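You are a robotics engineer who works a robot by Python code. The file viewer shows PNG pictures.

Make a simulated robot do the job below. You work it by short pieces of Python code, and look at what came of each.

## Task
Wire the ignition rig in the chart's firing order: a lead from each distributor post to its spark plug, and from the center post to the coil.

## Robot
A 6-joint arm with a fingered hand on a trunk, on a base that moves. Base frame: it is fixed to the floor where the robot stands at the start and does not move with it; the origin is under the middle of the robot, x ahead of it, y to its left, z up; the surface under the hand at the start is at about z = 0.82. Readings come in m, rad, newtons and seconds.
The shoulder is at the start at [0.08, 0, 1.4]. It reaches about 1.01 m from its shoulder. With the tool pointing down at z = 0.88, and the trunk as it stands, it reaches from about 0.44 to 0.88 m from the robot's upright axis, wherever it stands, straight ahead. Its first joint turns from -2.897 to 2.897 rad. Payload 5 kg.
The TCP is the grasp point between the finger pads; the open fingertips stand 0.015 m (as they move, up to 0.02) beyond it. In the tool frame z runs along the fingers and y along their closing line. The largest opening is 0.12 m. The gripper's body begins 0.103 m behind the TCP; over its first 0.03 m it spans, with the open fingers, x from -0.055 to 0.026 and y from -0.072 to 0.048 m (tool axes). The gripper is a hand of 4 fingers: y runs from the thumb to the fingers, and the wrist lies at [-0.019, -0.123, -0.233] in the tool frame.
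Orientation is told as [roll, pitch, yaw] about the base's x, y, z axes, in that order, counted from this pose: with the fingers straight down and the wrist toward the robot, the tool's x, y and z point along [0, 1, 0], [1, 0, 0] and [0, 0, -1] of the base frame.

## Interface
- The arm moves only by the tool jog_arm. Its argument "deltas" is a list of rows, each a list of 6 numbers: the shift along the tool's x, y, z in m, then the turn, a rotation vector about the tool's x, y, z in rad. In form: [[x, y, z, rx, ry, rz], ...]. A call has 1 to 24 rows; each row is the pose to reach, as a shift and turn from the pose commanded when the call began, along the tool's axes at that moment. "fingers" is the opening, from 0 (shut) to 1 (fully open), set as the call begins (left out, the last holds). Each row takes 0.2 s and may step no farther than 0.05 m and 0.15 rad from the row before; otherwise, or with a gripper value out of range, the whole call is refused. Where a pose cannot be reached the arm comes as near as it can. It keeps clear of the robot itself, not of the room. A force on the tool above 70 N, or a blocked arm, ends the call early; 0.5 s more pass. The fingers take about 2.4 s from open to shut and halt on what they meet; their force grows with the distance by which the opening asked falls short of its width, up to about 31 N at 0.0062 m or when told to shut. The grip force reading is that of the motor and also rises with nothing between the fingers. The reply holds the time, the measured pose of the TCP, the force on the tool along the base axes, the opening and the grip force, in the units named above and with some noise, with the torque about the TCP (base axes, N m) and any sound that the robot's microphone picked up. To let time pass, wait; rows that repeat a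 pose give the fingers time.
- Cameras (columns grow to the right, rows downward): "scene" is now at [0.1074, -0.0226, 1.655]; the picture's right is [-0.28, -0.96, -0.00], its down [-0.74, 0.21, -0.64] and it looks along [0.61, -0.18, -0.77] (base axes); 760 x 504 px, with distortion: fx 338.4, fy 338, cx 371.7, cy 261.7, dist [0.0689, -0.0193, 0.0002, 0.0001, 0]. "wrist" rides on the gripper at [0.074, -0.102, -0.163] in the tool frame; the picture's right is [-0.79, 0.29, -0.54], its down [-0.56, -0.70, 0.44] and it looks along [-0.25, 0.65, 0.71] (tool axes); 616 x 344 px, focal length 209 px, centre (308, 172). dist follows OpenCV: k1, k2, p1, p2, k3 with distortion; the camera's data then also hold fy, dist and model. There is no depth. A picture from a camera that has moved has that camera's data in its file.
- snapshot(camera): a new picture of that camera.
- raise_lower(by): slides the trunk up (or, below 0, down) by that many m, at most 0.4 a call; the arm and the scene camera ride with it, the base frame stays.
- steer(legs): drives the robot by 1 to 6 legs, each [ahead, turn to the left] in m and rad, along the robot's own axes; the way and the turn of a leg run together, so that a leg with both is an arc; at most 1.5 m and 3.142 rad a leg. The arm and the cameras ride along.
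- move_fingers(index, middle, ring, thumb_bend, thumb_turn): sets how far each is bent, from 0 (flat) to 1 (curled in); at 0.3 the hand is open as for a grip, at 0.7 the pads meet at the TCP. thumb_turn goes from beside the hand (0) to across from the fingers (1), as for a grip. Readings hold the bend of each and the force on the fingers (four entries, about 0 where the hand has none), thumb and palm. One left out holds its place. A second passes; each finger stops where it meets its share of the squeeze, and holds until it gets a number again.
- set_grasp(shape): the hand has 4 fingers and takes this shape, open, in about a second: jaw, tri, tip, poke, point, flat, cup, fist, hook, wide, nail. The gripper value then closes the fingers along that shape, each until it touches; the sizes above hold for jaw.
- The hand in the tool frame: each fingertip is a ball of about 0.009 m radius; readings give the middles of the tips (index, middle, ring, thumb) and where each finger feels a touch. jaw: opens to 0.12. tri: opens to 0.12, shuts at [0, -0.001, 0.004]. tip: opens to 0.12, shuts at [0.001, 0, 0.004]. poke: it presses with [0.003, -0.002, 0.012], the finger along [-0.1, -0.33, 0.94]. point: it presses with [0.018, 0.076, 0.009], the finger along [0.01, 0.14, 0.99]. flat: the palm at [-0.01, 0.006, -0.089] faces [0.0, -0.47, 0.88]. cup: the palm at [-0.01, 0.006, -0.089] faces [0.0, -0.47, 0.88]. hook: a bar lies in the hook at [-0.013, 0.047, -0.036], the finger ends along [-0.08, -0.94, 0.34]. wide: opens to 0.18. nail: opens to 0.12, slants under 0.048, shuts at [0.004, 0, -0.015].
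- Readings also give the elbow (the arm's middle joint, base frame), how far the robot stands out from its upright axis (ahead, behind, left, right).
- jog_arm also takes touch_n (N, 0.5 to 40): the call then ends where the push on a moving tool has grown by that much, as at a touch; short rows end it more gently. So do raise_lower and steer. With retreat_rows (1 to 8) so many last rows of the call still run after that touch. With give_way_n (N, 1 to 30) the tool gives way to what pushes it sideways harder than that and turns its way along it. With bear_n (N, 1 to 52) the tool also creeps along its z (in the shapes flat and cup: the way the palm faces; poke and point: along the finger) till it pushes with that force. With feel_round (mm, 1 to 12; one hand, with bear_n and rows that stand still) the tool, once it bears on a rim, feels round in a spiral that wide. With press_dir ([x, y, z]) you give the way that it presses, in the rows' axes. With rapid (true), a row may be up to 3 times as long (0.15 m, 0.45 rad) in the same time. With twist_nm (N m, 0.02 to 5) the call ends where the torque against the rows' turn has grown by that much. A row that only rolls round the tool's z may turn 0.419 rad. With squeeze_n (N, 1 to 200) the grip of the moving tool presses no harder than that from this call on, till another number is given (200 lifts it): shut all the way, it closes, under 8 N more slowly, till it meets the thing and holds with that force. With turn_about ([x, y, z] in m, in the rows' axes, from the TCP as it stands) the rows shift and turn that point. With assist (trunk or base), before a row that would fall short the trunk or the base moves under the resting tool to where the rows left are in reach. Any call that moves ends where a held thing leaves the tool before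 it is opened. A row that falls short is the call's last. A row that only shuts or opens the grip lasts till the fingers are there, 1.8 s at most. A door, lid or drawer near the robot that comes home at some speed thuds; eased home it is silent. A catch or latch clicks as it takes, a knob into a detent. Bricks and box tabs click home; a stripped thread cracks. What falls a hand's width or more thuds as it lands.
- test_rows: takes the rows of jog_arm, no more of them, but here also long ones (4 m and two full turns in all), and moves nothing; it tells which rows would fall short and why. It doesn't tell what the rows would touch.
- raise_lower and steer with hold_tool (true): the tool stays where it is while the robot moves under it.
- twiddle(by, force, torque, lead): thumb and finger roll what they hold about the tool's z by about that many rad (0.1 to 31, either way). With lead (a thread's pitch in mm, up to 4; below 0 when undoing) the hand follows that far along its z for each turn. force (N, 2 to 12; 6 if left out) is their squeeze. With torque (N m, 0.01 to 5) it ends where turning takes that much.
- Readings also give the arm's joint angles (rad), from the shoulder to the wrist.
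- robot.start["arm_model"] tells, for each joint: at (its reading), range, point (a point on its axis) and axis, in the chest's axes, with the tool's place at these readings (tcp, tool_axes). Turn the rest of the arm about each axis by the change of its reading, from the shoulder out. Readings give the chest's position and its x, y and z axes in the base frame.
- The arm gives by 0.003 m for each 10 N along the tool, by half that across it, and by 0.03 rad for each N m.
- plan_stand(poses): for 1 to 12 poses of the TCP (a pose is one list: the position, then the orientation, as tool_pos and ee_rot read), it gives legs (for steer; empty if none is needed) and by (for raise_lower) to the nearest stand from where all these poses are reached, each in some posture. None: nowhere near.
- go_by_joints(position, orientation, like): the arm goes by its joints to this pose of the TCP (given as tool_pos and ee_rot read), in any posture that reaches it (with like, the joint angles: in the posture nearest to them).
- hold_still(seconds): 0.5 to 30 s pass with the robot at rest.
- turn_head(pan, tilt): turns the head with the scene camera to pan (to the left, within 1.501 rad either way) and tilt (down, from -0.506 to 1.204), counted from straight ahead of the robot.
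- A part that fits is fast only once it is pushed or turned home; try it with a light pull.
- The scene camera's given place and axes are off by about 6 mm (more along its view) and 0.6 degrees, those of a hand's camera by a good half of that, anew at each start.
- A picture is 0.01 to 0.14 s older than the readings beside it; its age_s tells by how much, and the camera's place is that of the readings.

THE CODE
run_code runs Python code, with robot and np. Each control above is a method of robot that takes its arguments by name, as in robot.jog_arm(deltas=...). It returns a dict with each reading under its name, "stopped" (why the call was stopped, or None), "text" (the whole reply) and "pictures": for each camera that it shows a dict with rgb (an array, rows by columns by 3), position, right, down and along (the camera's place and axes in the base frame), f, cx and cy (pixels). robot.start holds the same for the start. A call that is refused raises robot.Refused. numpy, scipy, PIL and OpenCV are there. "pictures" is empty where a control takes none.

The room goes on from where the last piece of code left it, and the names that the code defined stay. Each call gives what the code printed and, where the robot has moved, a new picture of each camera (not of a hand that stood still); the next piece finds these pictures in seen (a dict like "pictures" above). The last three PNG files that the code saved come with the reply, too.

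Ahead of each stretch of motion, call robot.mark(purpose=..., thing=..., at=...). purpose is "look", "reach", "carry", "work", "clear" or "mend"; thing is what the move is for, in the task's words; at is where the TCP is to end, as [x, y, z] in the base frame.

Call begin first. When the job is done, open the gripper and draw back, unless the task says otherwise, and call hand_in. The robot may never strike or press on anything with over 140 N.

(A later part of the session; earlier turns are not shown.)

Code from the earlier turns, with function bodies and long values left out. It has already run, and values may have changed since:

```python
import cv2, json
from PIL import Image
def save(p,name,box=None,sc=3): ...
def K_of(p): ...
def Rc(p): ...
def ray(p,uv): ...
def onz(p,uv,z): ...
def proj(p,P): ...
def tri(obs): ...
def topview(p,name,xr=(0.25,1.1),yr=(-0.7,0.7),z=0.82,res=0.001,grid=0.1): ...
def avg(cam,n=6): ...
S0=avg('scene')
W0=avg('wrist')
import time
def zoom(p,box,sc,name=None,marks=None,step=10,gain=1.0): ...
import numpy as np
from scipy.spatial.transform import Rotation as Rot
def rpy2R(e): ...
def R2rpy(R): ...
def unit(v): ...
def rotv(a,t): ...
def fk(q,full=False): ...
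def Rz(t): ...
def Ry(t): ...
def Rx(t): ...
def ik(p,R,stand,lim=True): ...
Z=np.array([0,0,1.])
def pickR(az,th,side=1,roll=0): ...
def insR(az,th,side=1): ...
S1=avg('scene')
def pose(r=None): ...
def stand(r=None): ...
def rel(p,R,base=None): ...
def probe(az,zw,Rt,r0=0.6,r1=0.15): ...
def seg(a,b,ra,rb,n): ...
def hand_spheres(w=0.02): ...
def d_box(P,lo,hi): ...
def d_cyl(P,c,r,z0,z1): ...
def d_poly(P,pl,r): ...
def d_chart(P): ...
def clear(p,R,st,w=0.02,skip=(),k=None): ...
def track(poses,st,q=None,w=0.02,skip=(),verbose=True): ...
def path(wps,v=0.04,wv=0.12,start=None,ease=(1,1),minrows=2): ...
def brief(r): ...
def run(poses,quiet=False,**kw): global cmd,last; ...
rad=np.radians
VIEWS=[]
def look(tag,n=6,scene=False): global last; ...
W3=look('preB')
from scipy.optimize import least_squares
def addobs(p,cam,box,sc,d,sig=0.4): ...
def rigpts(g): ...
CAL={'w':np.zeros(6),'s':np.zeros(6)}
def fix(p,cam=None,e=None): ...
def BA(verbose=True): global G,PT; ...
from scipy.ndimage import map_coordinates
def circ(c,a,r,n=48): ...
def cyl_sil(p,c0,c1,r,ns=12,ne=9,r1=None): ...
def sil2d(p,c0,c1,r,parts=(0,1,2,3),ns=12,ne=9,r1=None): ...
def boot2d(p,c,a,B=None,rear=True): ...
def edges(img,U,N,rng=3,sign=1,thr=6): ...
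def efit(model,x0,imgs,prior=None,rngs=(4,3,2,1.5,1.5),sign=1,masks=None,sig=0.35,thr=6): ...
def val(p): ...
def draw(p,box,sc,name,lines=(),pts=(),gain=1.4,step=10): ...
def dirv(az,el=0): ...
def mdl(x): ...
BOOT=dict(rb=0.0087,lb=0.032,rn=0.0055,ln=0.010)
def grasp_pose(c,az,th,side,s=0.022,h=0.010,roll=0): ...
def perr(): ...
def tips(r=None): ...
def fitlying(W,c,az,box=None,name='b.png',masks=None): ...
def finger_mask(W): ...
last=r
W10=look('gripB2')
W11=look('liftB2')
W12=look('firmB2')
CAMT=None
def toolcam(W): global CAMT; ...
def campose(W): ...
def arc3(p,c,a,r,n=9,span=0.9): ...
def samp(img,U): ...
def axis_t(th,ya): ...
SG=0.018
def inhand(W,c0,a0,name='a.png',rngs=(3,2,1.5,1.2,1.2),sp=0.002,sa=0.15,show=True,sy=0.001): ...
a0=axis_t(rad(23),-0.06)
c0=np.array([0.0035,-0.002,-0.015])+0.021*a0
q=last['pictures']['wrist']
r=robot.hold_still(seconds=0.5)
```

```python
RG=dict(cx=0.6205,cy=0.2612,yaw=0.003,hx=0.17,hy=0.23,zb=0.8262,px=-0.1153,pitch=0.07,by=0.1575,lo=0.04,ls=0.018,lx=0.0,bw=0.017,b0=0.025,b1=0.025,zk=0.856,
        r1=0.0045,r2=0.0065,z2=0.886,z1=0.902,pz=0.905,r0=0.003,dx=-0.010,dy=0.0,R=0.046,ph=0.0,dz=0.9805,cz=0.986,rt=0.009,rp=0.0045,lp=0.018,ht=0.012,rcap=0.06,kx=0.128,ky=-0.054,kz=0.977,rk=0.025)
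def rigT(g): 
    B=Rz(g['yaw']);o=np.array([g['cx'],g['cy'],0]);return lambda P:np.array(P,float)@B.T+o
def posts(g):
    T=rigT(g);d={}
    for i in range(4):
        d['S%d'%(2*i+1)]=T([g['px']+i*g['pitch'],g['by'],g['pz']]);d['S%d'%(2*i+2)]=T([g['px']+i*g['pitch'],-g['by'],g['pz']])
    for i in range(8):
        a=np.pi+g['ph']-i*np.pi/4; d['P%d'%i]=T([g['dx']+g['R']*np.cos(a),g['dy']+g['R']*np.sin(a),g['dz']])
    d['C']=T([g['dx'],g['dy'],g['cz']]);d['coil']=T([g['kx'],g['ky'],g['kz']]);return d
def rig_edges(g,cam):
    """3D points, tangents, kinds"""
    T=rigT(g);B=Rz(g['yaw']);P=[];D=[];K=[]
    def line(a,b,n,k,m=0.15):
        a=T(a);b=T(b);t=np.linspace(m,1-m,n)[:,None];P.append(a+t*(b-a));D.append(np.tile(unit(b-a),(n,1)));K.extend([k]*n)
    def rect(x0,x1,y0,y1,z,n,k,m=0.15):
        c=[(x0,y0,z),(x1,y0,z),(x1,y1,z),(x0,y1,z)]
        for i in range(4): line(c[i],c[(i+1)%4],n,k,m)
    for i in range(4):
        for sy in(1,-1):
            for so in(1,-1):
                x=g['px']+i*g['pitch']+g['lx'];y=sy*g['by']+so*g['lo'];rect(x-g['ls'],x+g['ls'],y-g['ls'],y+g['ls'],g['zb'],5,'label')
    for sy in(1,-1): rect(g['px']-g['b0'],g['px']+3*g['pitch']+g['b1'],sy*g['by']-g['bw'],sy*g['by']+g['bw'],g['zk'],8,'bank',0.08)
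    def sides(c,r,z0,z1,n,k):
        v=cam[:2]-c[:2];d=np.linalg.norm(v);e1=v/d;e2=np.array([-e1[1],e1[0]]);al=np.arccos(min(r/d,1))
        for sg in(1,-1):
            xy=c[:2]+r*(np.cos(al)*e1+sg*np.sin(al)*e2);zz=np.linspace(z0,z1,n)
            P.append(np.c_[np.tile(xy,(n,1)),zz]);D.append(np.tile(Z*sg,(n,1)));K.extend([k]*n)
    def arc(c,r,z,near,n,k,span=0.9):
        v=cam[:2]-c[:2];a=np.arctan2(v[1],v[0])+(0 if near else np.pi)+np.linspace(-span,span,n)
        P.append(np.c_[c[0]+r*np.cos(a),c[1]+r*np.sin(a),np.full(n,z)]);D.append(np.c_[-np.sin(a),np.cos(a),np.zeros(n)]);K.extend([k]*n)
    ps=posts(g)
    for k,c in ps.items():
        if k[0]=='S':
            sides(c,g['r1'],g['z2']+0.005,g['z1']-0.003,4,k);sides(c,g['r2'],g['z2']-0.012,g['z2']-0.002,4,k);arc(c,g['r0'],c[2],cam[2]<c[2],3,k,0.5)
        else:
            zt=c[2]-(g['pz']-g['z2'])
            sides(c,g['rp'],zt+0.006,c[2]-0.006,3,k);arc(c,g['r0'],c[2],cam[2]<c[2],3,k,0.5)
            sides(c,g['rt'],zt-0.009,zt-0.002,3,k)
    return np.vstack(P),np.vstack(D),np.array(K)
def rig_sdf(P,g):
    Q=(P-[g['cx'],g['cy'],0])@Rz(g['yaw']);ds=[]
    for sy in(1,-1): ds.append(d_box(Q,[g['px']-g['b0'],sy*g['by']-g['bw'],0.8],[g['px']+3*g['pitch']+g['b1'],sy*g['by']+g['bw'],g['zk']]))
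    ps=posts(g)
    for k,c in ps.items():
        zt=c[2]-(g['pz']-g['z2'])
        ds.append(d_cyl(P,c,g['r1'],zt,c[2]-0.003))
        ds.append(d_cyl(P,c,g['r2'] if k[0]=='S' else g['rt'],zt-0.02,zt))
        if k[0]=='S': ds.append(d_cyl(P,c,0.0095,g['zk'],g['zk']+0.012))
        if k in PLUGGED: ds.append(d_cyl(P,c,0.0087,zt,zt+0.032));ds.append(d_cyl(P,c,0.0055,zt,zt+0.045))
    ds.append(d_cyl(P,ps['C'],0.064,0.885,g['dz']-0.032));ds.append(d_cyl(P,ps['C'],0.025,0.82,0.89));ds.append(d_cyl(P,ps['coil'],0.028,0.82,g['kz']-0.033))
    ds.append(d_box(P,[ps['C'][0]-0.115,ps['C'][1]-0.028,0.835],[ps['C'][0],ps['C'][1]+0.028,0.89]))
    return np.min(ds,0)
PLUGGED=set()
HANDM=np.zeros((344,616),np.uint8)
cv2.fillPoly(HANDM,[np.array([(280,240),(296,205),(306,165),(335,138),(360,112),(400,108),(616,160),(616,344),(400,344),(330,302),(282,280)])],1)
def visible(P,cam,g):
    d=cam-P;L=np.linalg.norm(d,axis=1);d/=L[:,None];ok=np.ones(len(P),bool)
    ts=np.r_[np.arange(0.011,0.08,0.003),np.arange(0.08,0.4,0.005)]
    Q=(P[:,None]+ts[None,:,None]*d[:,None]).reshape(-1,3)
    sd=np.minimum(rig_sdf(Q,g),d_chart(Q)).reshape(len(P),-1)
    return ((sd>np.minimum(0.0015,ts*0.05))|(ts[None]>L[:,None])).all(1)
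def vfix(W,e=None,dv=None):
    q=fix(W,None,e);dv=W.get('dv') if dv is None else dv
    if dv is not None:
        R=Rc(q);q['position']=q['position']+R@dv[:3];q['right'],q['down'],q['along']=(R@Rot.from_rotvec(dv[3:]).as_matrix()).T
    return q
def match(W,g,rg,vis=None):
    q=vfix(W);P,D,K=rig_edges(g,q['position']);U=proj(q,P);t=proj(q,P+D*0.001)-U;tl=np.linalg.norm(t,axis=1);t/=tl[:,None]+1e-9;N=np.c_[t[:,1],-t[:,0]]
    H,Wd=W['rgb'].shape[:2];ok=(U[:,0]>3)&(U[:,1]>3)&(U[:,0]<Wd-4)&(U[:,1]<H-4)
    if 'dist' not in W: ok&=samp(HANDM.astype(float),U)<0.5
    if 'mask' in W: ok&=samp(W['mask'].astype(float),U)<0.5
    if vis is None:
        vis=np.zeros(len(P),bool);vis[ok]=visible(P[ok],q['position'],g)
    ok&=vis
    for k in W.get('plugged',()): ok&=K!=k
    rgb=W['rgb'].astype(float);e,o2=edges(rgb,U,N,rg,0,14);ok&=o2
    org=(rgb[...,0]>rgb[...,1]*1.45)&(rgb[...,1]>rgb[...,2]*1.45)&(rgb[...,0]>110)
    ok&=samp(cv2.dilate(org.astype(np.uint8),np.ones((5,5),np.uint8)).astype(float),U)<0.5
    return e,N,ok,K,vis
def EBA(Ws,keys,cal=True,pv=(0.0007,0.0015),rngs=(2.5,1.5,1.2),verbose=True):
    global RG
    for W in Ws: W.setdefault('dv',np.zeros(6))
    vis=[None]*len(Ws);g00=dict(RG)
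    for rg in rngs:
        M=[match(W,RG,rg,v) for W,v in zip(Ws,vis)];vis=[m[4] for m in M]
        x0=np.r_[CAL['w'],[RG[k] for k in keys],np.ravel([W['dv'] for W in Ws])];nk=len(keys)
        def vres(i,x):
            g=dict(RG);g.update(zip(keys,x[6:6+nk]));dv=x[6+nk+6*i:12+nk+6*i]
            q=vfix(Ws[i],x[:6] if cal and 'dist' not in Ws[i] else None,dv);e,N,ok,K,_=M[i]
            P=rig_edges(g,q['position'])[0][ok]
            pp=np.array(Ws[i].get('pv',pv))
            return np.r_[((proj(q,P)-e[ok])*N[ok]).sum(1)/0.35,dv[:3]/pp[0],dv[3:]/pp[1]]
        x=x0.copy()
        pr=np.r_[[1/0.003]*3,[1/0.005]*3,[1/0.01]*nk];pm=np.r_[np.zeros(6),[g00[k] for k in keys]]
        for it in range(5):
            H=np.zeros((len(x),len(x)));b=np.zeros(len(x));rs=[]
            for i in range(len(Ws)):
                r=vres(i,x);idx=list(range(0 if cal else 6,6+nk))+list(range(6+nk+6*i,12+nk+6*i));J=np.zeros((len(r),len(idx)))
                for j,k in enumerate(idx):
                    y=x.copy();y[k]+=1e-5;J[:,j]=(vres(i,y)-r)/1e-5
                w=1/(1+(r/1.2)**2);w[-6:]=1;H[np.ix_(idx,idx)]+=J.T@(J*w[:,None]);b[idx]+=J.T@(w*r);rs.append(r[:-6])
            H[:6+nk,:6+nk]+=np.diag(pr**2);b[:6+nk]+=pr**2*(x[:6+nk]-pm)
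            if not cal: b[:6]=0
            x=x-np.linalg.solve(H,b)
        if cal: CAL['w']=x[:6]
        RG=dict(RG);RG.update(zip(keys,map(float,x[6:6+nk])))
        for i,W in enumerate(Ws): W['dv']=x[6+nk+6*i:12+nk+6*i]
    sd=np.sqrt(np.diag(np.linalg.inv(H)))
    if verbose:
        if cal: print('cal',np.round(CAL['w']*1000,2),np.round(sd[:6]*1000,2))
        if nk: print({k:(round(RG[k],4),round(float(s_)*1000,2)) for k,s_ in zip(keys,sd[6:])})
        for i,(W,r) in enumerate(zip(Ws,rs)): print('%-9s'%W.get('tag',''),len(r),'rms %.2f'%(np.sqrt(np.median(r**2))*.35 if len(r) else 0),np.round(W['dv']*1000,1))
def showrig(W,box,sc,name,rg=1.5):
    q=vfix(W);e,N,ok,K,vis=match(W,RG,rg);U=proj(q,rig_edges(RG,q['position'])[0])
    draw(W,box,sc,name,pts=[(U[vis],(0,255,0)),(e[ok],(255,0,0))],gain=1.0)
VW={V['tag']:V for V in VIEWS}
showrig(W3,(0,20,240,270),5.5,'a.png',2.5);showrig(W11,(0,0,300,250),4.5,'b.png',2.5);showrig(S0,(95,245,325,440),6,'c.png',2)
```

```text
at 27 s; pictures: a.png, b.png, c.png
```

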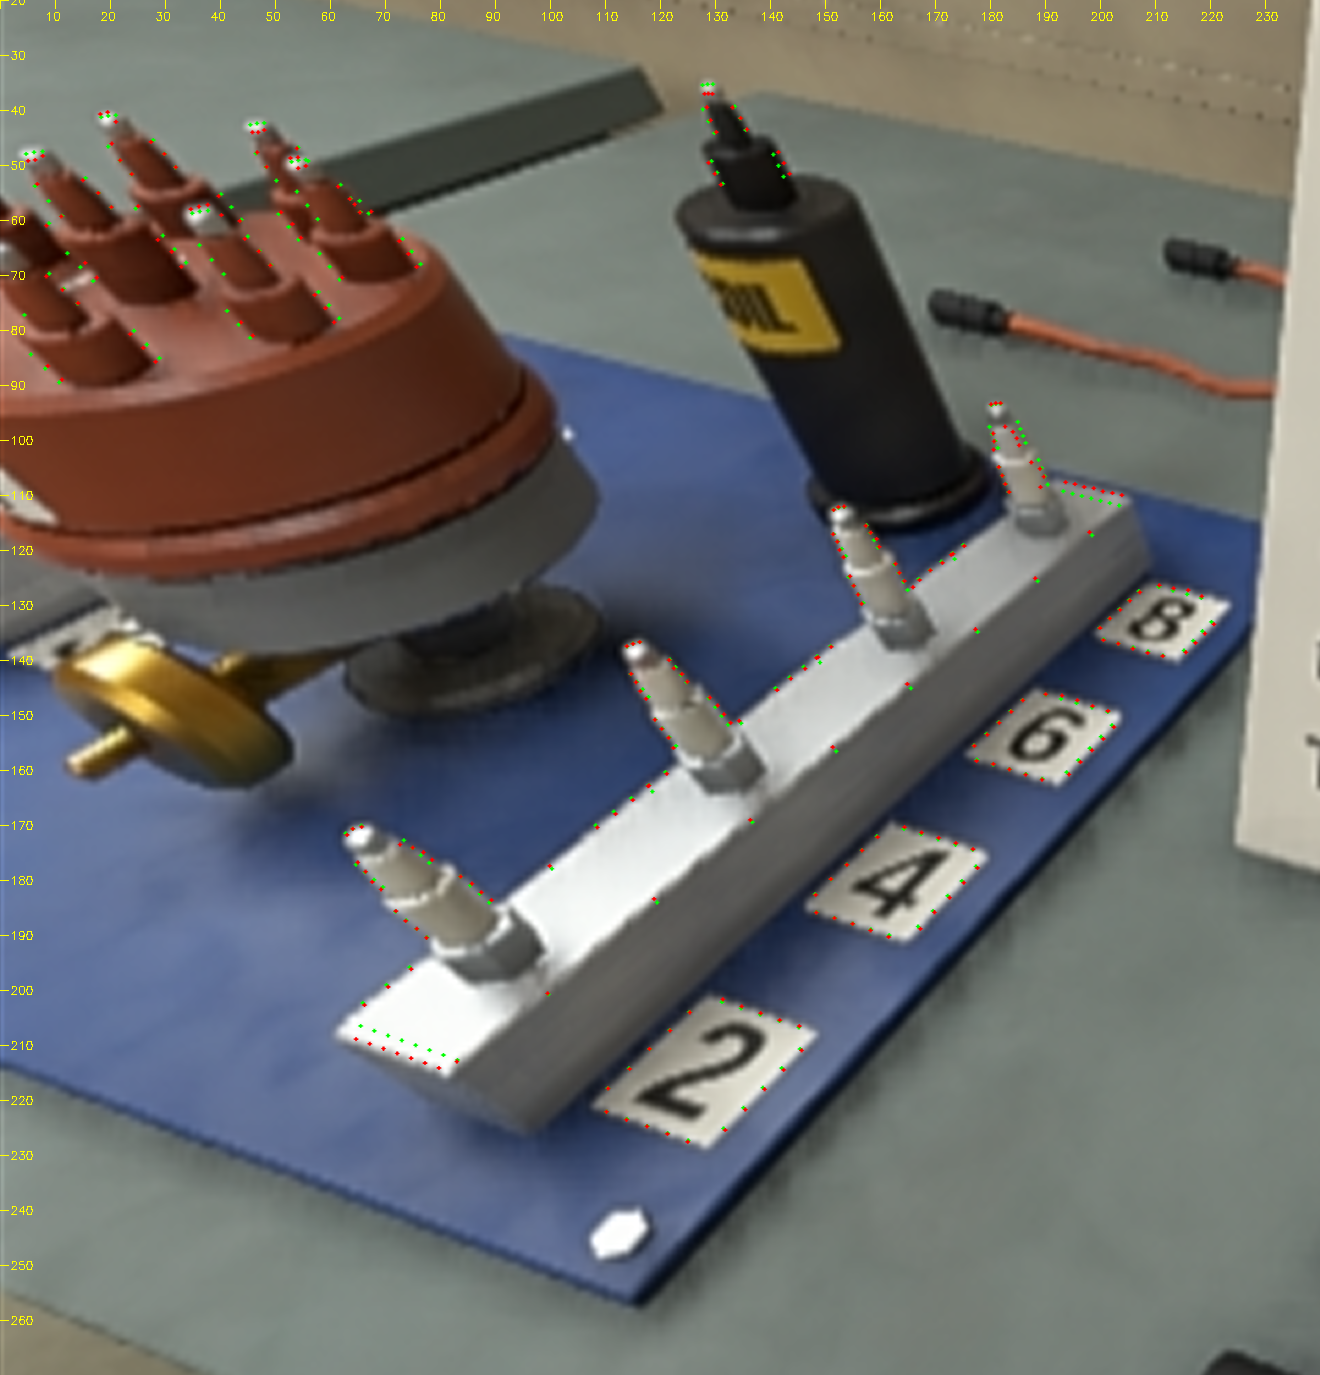

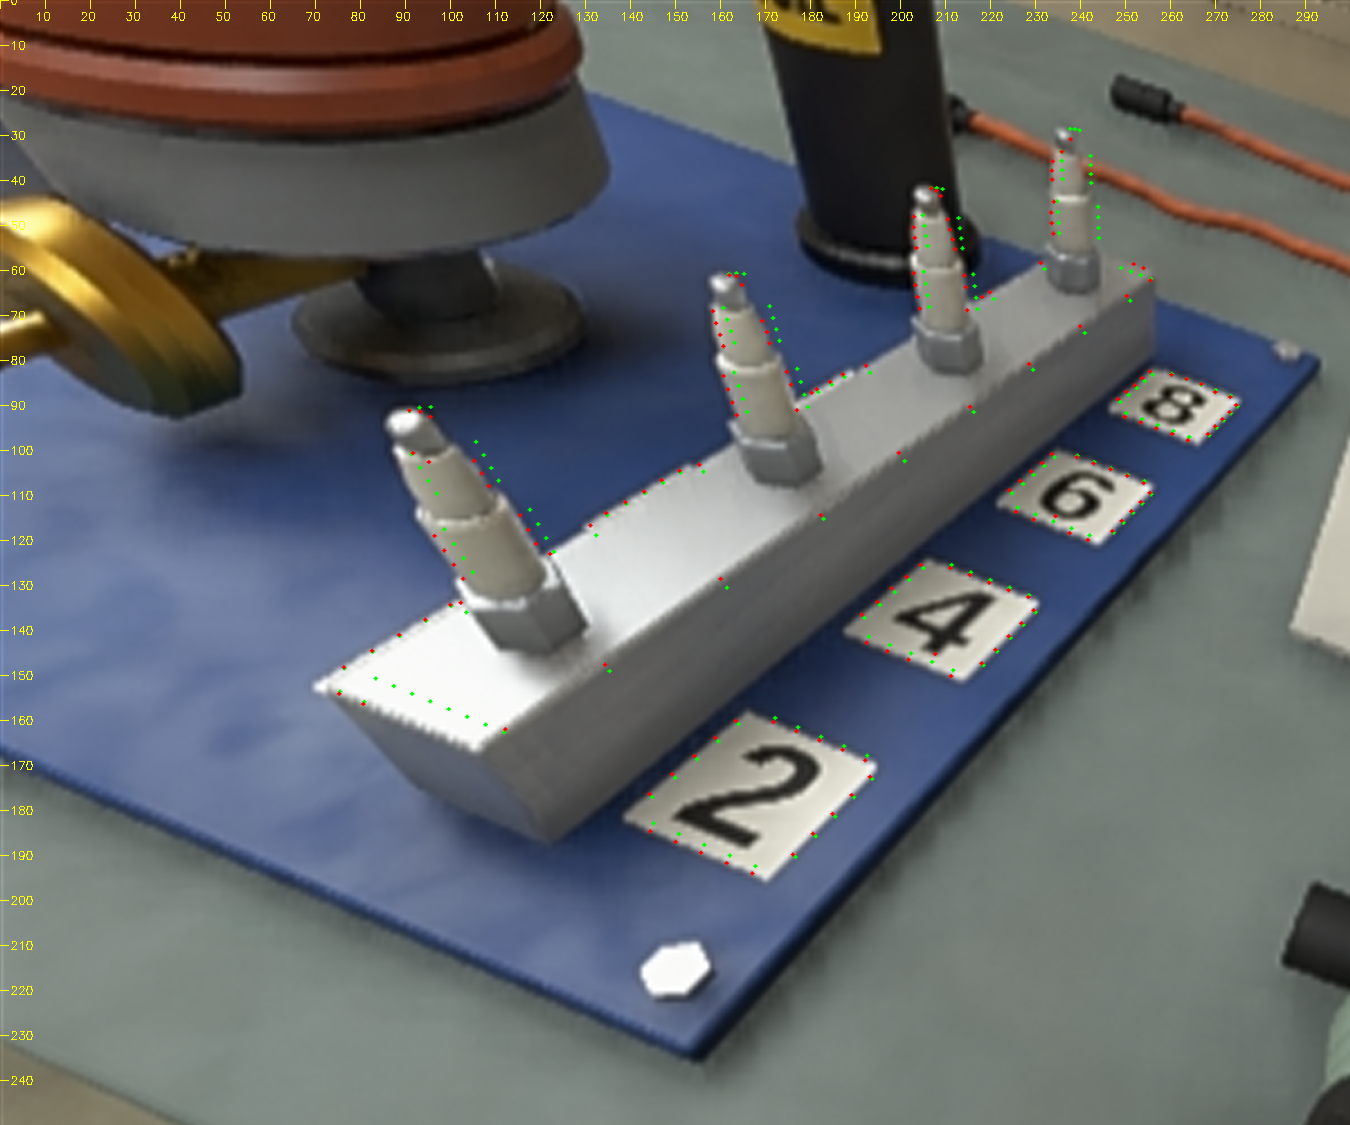

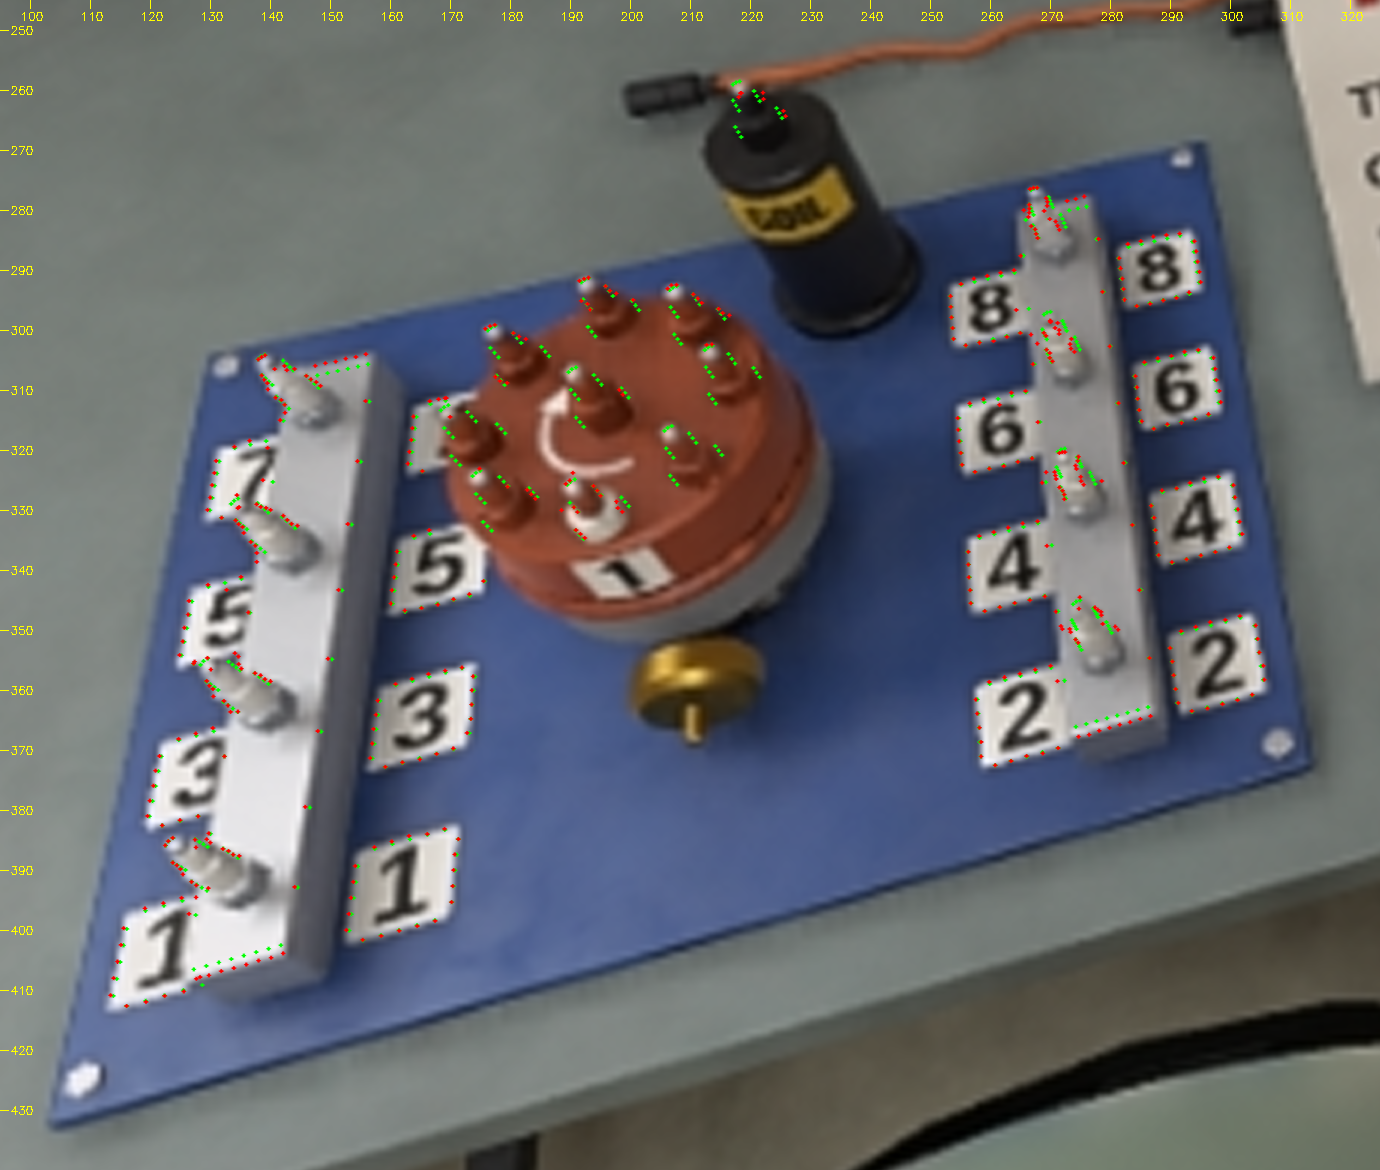

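```python
import inspect
def orange(rgb):
    rgb=rgb.astype(float);return (rgb[...,0]>rgb[...,1]*1.45)&(rgb[...,1]>rgb[...,2]*1.85)&(rgb[...,0]>100)
def match(W,g,rg,vis=None):
    q=vfix(W);P,D,K=rig_edges(g,q['position']);U=proj(q,P);t=proj(q,P+D*0.001)-U;tl=np.linalg.norm(t,axis=1);t/=tl[:,None]+1e-9;N=np.c_[t[:,1],-t[:,0]]
    H,Wd=W['rgb'].shape[:2];ok=(U[:,0]>3)&(U[:,1]>3)&(U[:,0]<Wd-4)&(U[:,1]<H-4)
    if 'dist' not in W: ok&=samp(HANDM.astype(float),U)<0.5
    else: ok&=np.isin(K,['label','bank'])
    if 'mask' in W: ok&=samp(W['mask'].astype(float),U)<0.5
    if vis is None:
        vis=np.zeros(len(P),bool)
        if ok.any(): vis[ok]=visible(P[ok],q['position'],g)
    ok&=vis
    for k in W.get('plugged',()): ok&=K!=k
    rgb=W['rgb'].astype(float);e,o2=edges(rgb,U,N,rg,0,14);ok&=o2
    ok&=samp(cv2.dilate(orange(rgb).astype(np.uint8),np.ones((5,5),np.uint8)).astype(float),U)<0.5
    return e,N,ok,K,vis
RG.update(b0=0.03,b1=0.03,rt=0.008)
for S_,t in((S0,'S0'),(S1,'S1')): S_['tag']=t;S_['pv']=(0.003,0.003)
W0['tag']='W0'
m=np.zeros((504,760),np.uint8);m[264:,:]=1;S1['mask']=m
SETS=[S0,S1,W0]+[VW[k] for k in('preB','overB','atB','dropB','nailB','nailB2','gripB2','liftB2')]
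KEYS=['cx','cy','yaw','zb','pitch','by','lo','ls','bw','b0','b1','zk','r1','r2','pz','dx','dy','R','ph','dz','cz','rt','rp','kx','ky','kz']
t0=time.time();EBA(SETS,KEYS,rngs=(3.5,2.5,1.5,1.2));print(time.time()-t0)
showrig(VW['nailB'],(0,0,300,250),4.5,'a.png');showrig(W11,(0,0,300,250),4.5,'b.png')
```

```text
cal [-0.73  2.21  2.01  3.19 -1.41  1.1 ] [1.52 1.65 1.66 0.79 1.17 1.26]
{'cx': (0.618, 2.04), 'cy': (0.2633, 1.57), 'yaw': (0.0023, 1.56), 'zb': (0.8252, 1.69), 'pitch': (0.07, 0.19), 'by': (0.1581, 0.42), 'lo': (0.0403, 0.11), 'ls': (0.0184, 0.05), 'bw': (0.0172, 0.08), 'b0': (0.0295, 0.1), 'b1': (0.0289, 0.19), 'zk': (0.8568, 1.65), 'r1': (0.0046, 0.03), 'r2': (0.0066, 0.03), 'pz': (0.9043, 1.58), 'dx': (-0.0106, 0.58), 'dy': (-0.0014, 0.98), 'R': (0.0459, 0.18), 'ph': (-0.0004, 1.4), 'dz': (0.9799, 1.52), 'cz': (0.9858, 1.54), 'rt': (0.0081, 0.06), 'rp': (0.0046, 0.05), 'kx': (0.122, 1.35), 'ky': (-0.0631, 1.24), 'kz': (0.9774, 1.59)}
S0        298 rms 0.09 [ 1.  -0.8  0.4 -4.7 -2.1  0.3]
S1        318 rms 0.11 [ 0.7 -1.4  0.2 -1.5 -4.2  1. ]
W0        39 rms 0.09 [-0.   0.4  0.4 -1.4  1.2 -1.2]
preB      295 rms 0.12 [ 0.1  0.3  0.5  0.3 -0.2 -0.9]
overB     182 rms 0.13 [ 1.  -0.4  0.2  1.   0.8  1. ]
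atB       181 rms 0.15 [ 0.   0.3 -0.9 -0.  -0.9  0.6]
dropB     239 rms 0.14 [ 0.1  0.2 -0.7 -1.5 -1.2 -0.6]
nailB     289 rms 0.12 [ 0.5 -0.2  0.4  0.6  1.   0.7]
nailB2    180 rms 0.13 [-1.7  0.   1.  -1.3 -1.6  0.1]
gripB2    177 rms 0.12 [-0.6 -0.  -1.   2.3 -0.4  0.2]
liftB2    189 rms 0.14 [ 0.5 -0.4  0.2  0.4  1.1  0.3]
62.449339389801025
at 27 s; pictures: a.png, b.png
```

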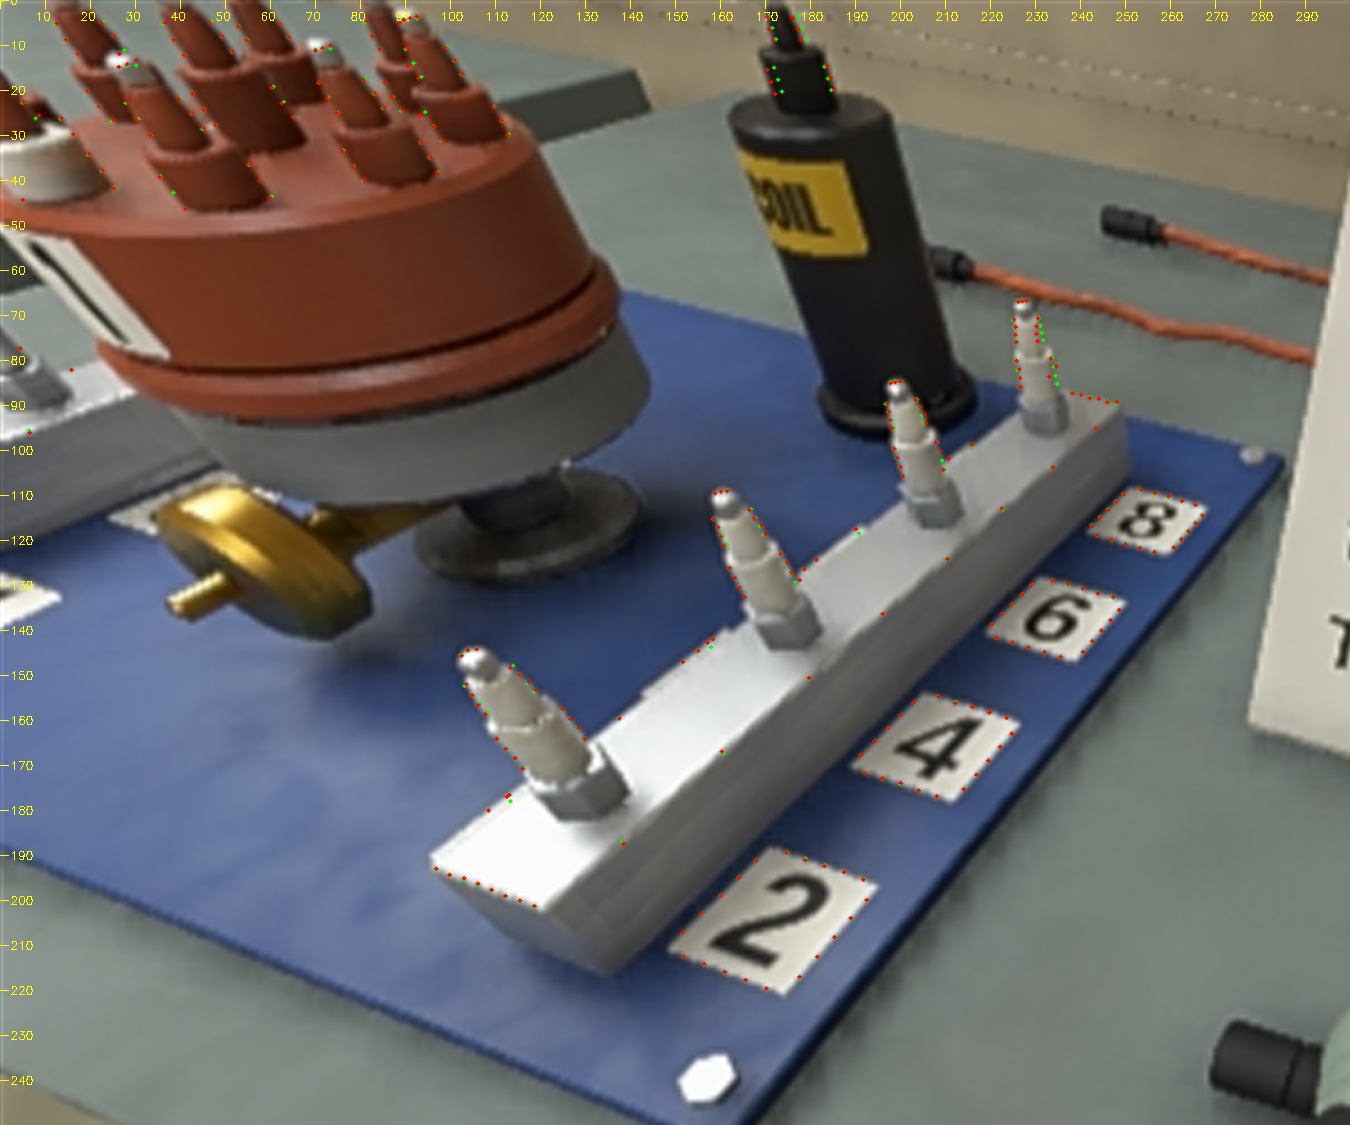

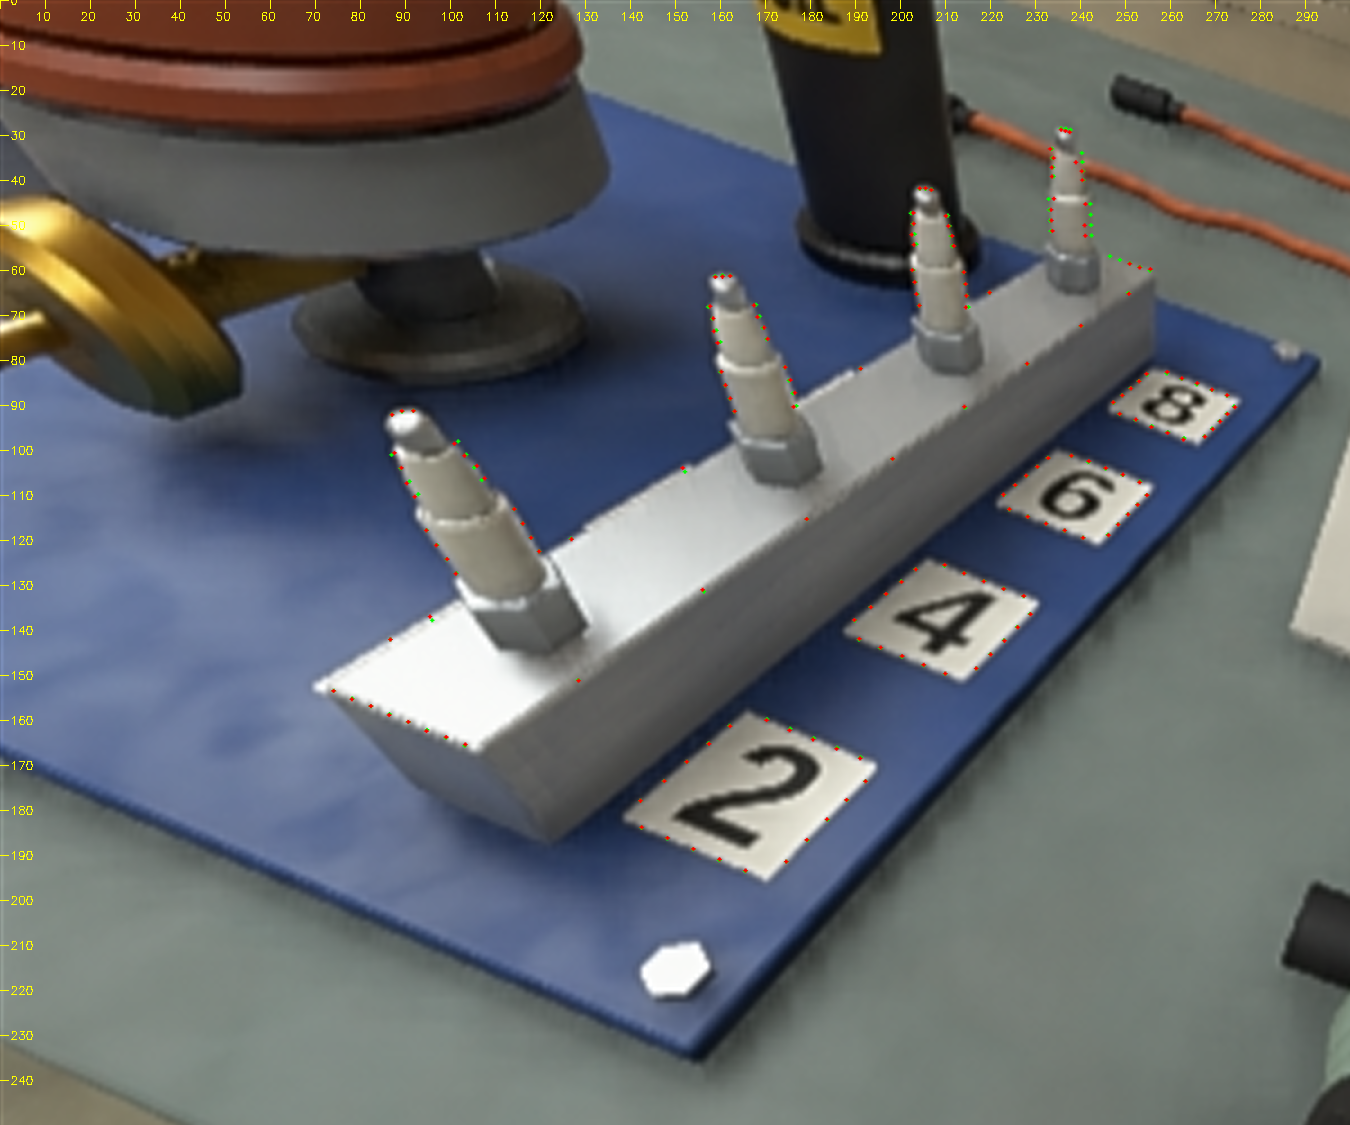

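```python
def groove(V,Gv,n):
    ts=np.arange(-2.5,2.51,0.25);pr=samp(V,Gv[:,None]+ts[None,:,None]*n[:,None])
    bg=np.minimum(pr[:,:3].mean(1),pr[:,-3:].mean(1));w=np.clip((bg+pr.min(1))[:,None]/2-pr,0,None)
    return Gv+((w*ts).sum(1)/(w.sum(1)+1e-9))[:,None]*n,(bg-pr.min(1)>5)&(pr.max(1)<80)
def bootfit(items,x0,pri,rngs=(3,2,1.5,1.2,1.2),ba=None):
    """items: list of (W,q,fn) with fn(x)->(c,a,B,sg)"""
    x0=np.array(x0,float);x=x0.copy();pri=np.array(pri,float)
    def mod(q,fn,x):
        c,a,B,sg=fn(x);U,N=boot2d(q,c,a,B);Gv=proj(q,arc3(q,c-a*sg,a,B['rb'],11,1.15))
        t=np.gradient(Gv,axis=0);n=np.c_[t[:,1],-t[:,0]];n/=np.linalg.norm(n,axis=1)[:,None];return U,N,Gv,n
    for rg in rngs:
        D=[]
        for W,q,fn in items:
            V=val(W);rgb=W['rgb'].astype(float);U,N,Gv,n=mod(q,fn,x);e,ok=edges(V,U,N,rg,1,10)
            def dark(P): return (samp(V,P)<80)&(np.abs(samp(rgb[...,1],P)-samp(rgb[...,2],P))<10)
            wd=np.linalg.norm(U[0]-U[12]);ok&=dark(e-1.6*N)&dark(e-min(3,wd*0.3)*N)&(samp(V,e+1.5*N)>samp(V,e-1.5*N)+22)
            if 'dist' not in W: ok&=samp(PALMM,e+1.0*N)<0.3
            eg,okg=groove(V,Gv,n);okg&=(wd>11)&(rg<2.5)&(samp(PALMM,eg)<0.3);D.append((e,ok,N,eg,okg,n))
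        def res(x):
            r=[]
            for (W,q,fn),(e,ok,N,eg,okg,n) in zip(items,D):
                U2,_,G2,_=mod(q,fn,x);r+=[(((U2-e)*N).sum(1)/0.25)[ok],(((G2-eg)*n).sum(1)/0.25)[okg]]
            return np.concatenate(r)
        for it in range(4):
            r=res(x);J=np.array([(res(x+np.eye(len(x))[k]*pri[k]*1e-3)-r)/(pri[k]*1e-3) for k in range(len(x))]).T
            w=1/(1+(r/(1.2*rg))**2);H=J.T@(J*w[:,None])+np.diag(1/pri**2);x=x-np.linalg.solve(H,J.T@(w*r)+(x-x0)/pri**2)
    return x,np.sqrt(np.diag(np.linalg.inv(H))),D,[mod(q,fn,x) for W,q,fn in items],(np.sqrt(np.median(r**2))*.25 if len(r) else 9)
def showboot(W,d,m,name,sc=10):
    u=m[0].mean(0);return draw(W,(u[0]-45,u[1]-35,u[0]+45,u[1]+35),sc,name,pts=[(m[0],(0,255,0)),(m[2],(0,255,255)),(d[0][d[1]],(255,0,0)),(d[3][d[4]],(255,0,0))])
PALMM=np.zeros((344,616),np.uint8)
cv2.fillPoly(PALMM,[np.array([(323,250),(327,232),(331,212),(342,197),(360,180),(356,130),(400,108),(616,160),(616,344),(400,344),(340,290)])],1);PALMM=PALMM.astype(float)
def mk(i): return lambda x:(np.array([x[6+3*i],x[7+3*i],x[5]]),dirv(x[8+3*i]),dict(rb=x[0],lb=x[1],rn=x[2],ln=x[3]),x[4])
its=[(VW[k],vfix(VW[k]),mk(i)) for k,i in(('preB',0),('overB',0),('dropB',4),('preB',1),('overB',1),('atB',1),('dropB',2),('nailB2',2),('gripB2',3))]
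x0=[0.0087,0.032,0.0055,0.01,0.018,0.829, 0.472,-0.105,1.53, 0.513,-0.118,1.555, 0.511,-0.063,1.607, 0.510,-0.064,1.68, 0.472,-0.105,1.53]
x,sd,D,M,rm=bootfit(its,x0,[.001,.003,.001,.002,.002,.004]+[.005,.005,.2]*5,rngs=(4,3,2,1.5,1.2,1.2))
print(x,'\n',sd,rm)
ims=[showboot(it[0],d,m,None,5) for it,d,m in zip(its,D,M)];ims=[i[:345,:445] for i in ims]
Image.fromarray(np.vstack([np.hstack(ims[i:i+3]) for i in(0,3,6)])).save('a.png')
```

```text
[ 0.0087  0.0322  0.0054  0.0101  0.0195  0.8267  0.4727 -0.1062  1.5312  0.5134 -0.1192  1.5621  0.5111 -0.0659  1.5564  0.5113 -0.0644  1.697   0.472
 -0.1053  1.5367] 
 [0.     0.0001 0.0001 0.0001 0.0001 0.0002 0.0001 0.0001 0.0027 0.0001 0.0001 0.0037 0.0002 0.0001 0.0067 0.0007 0.0001 0.0262 0.0001 0.0001 0.0046] 0.15855126234836295
at 27 s; pictures: a.png
```

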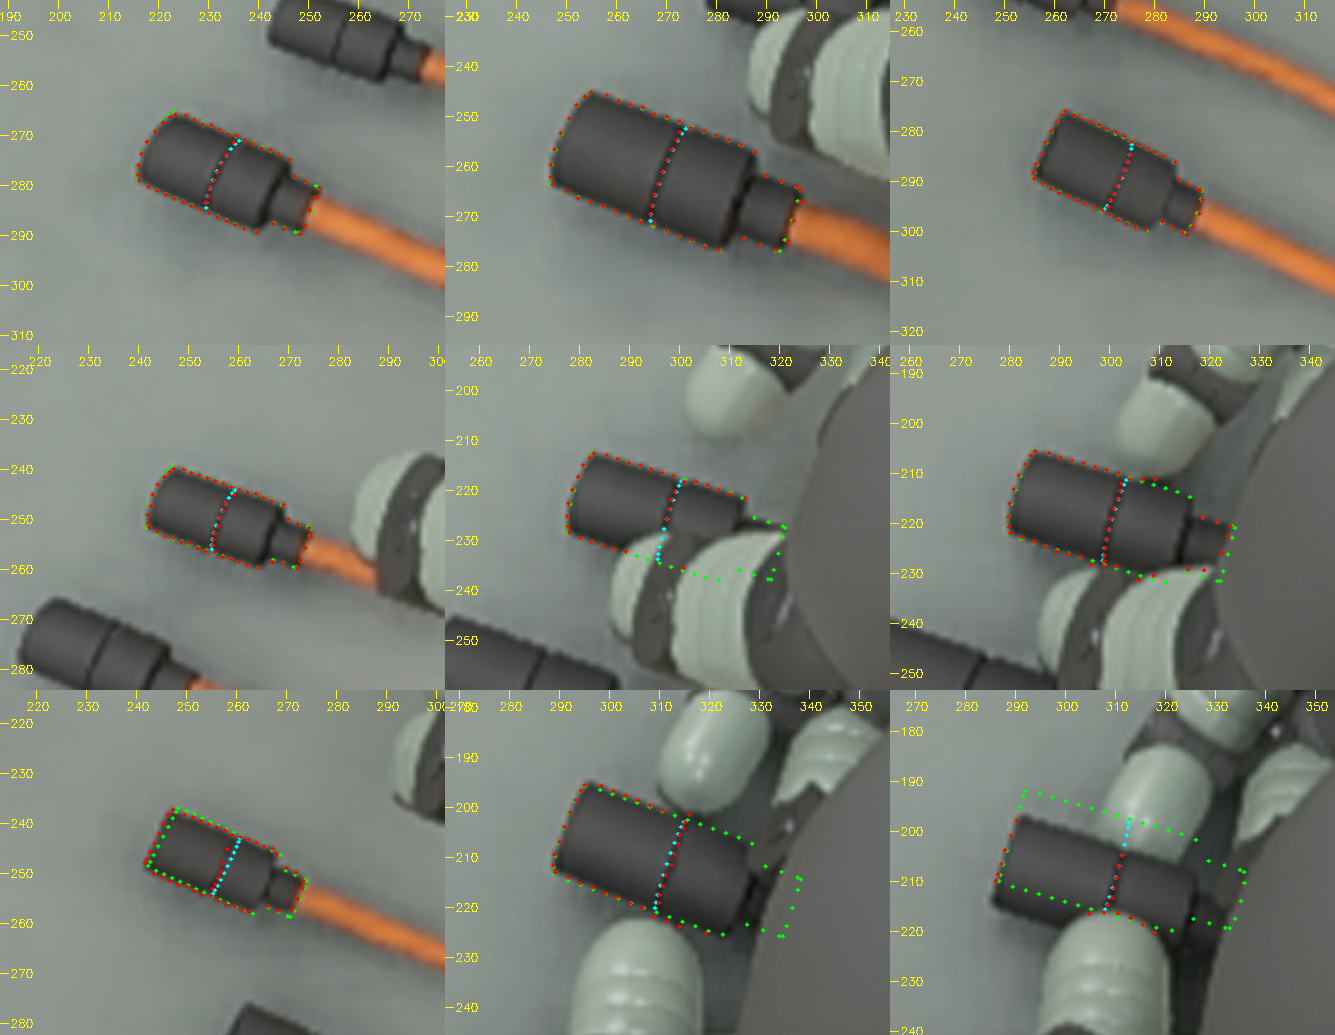

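```python
x,sd,D,M,rm=bootfit(its[:6],x,[.001,.003,.001,.002,.002,.004]+[.005,.005,.2]*5,rngs=(2,1.5,1.2,1.2))
print(x[:6],sd[:6],rm)
BOOT=dict(rb=x[0],lb=x[1],rn=x[2],ln=x[3]);SG=x[4]
def inhand(W,g0,th0,ya0=-0.08,name='a.png',sp=0.003,sy=0.0015,sa=0.2,show=True,rngs=(3.5,2.5,1.5,1.2,1.2)):
    q=toolcam(W)
    def fn(x): a=axis_t(x[3],x[4]);return x[:3]+a*0.02,a,BOOT,SG
    x,sd,D,M,rm=bootfit([(W,q,fn)],np.r_[g0,th0,ya0],[sp,sy,sp,sa,0.08],rngs)
    c,a,_,_=fn(x)
    if show:
        showboot(W,D[0],M[0],name)
        print('inhand mid',np.round(x[:3]*1000,1),'th %.1f yaw %.1f'%tuple(np.degrees(x[3:])),'sd',np.round(sd[:3]*1000,2),np.round(np.degrees(sd[3:]),1),'mouth',np.round(c*1000,1),'n',D[0][1].sum(),D[0][4].sum(),'rms %.2f'%rm)
    return c,a,x
for W,nm in((W10,'a.png'),(W11,'b.png'),(W12,'c.png')): hc,ha,hx=inhand(W,[0.0035,-0.002,-0.014],rad(20),name=nm)
```

```text
[0.0087 0.0322 0.0054 0.0101 0.0194 0.8267] [0.     0.0001 0.0001 0.0001 0.0001 0.0003] 0.118215164271401
inhand mid [  5.   -4.4 -11.3] th 23.4 yaw -3.6 sd [0.25 0.5  0.79] [1.5 1. ] mouth [23.3 -5.7 -3.3] n 27 6 rms 0.11
inhand mid [  5.1  -4.8 -10.8] th 19.6 yaw -1.7 sd [0.26 0.38 0.58] [1.2 0.7] mouth [23.9 -5.4 -4.1] n 31 6 rms 0.07
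inhand mid [  4.8  -4.6 -10.5] th 21.5 yaw -1.4 sd [0.25 0.39 0.6 ] [1.2 0.7] mouth [23.4 -5.1 -3.2] n 31 6 rms 0.13
at 27 s; pictures: a.png, b.png, c.png
```

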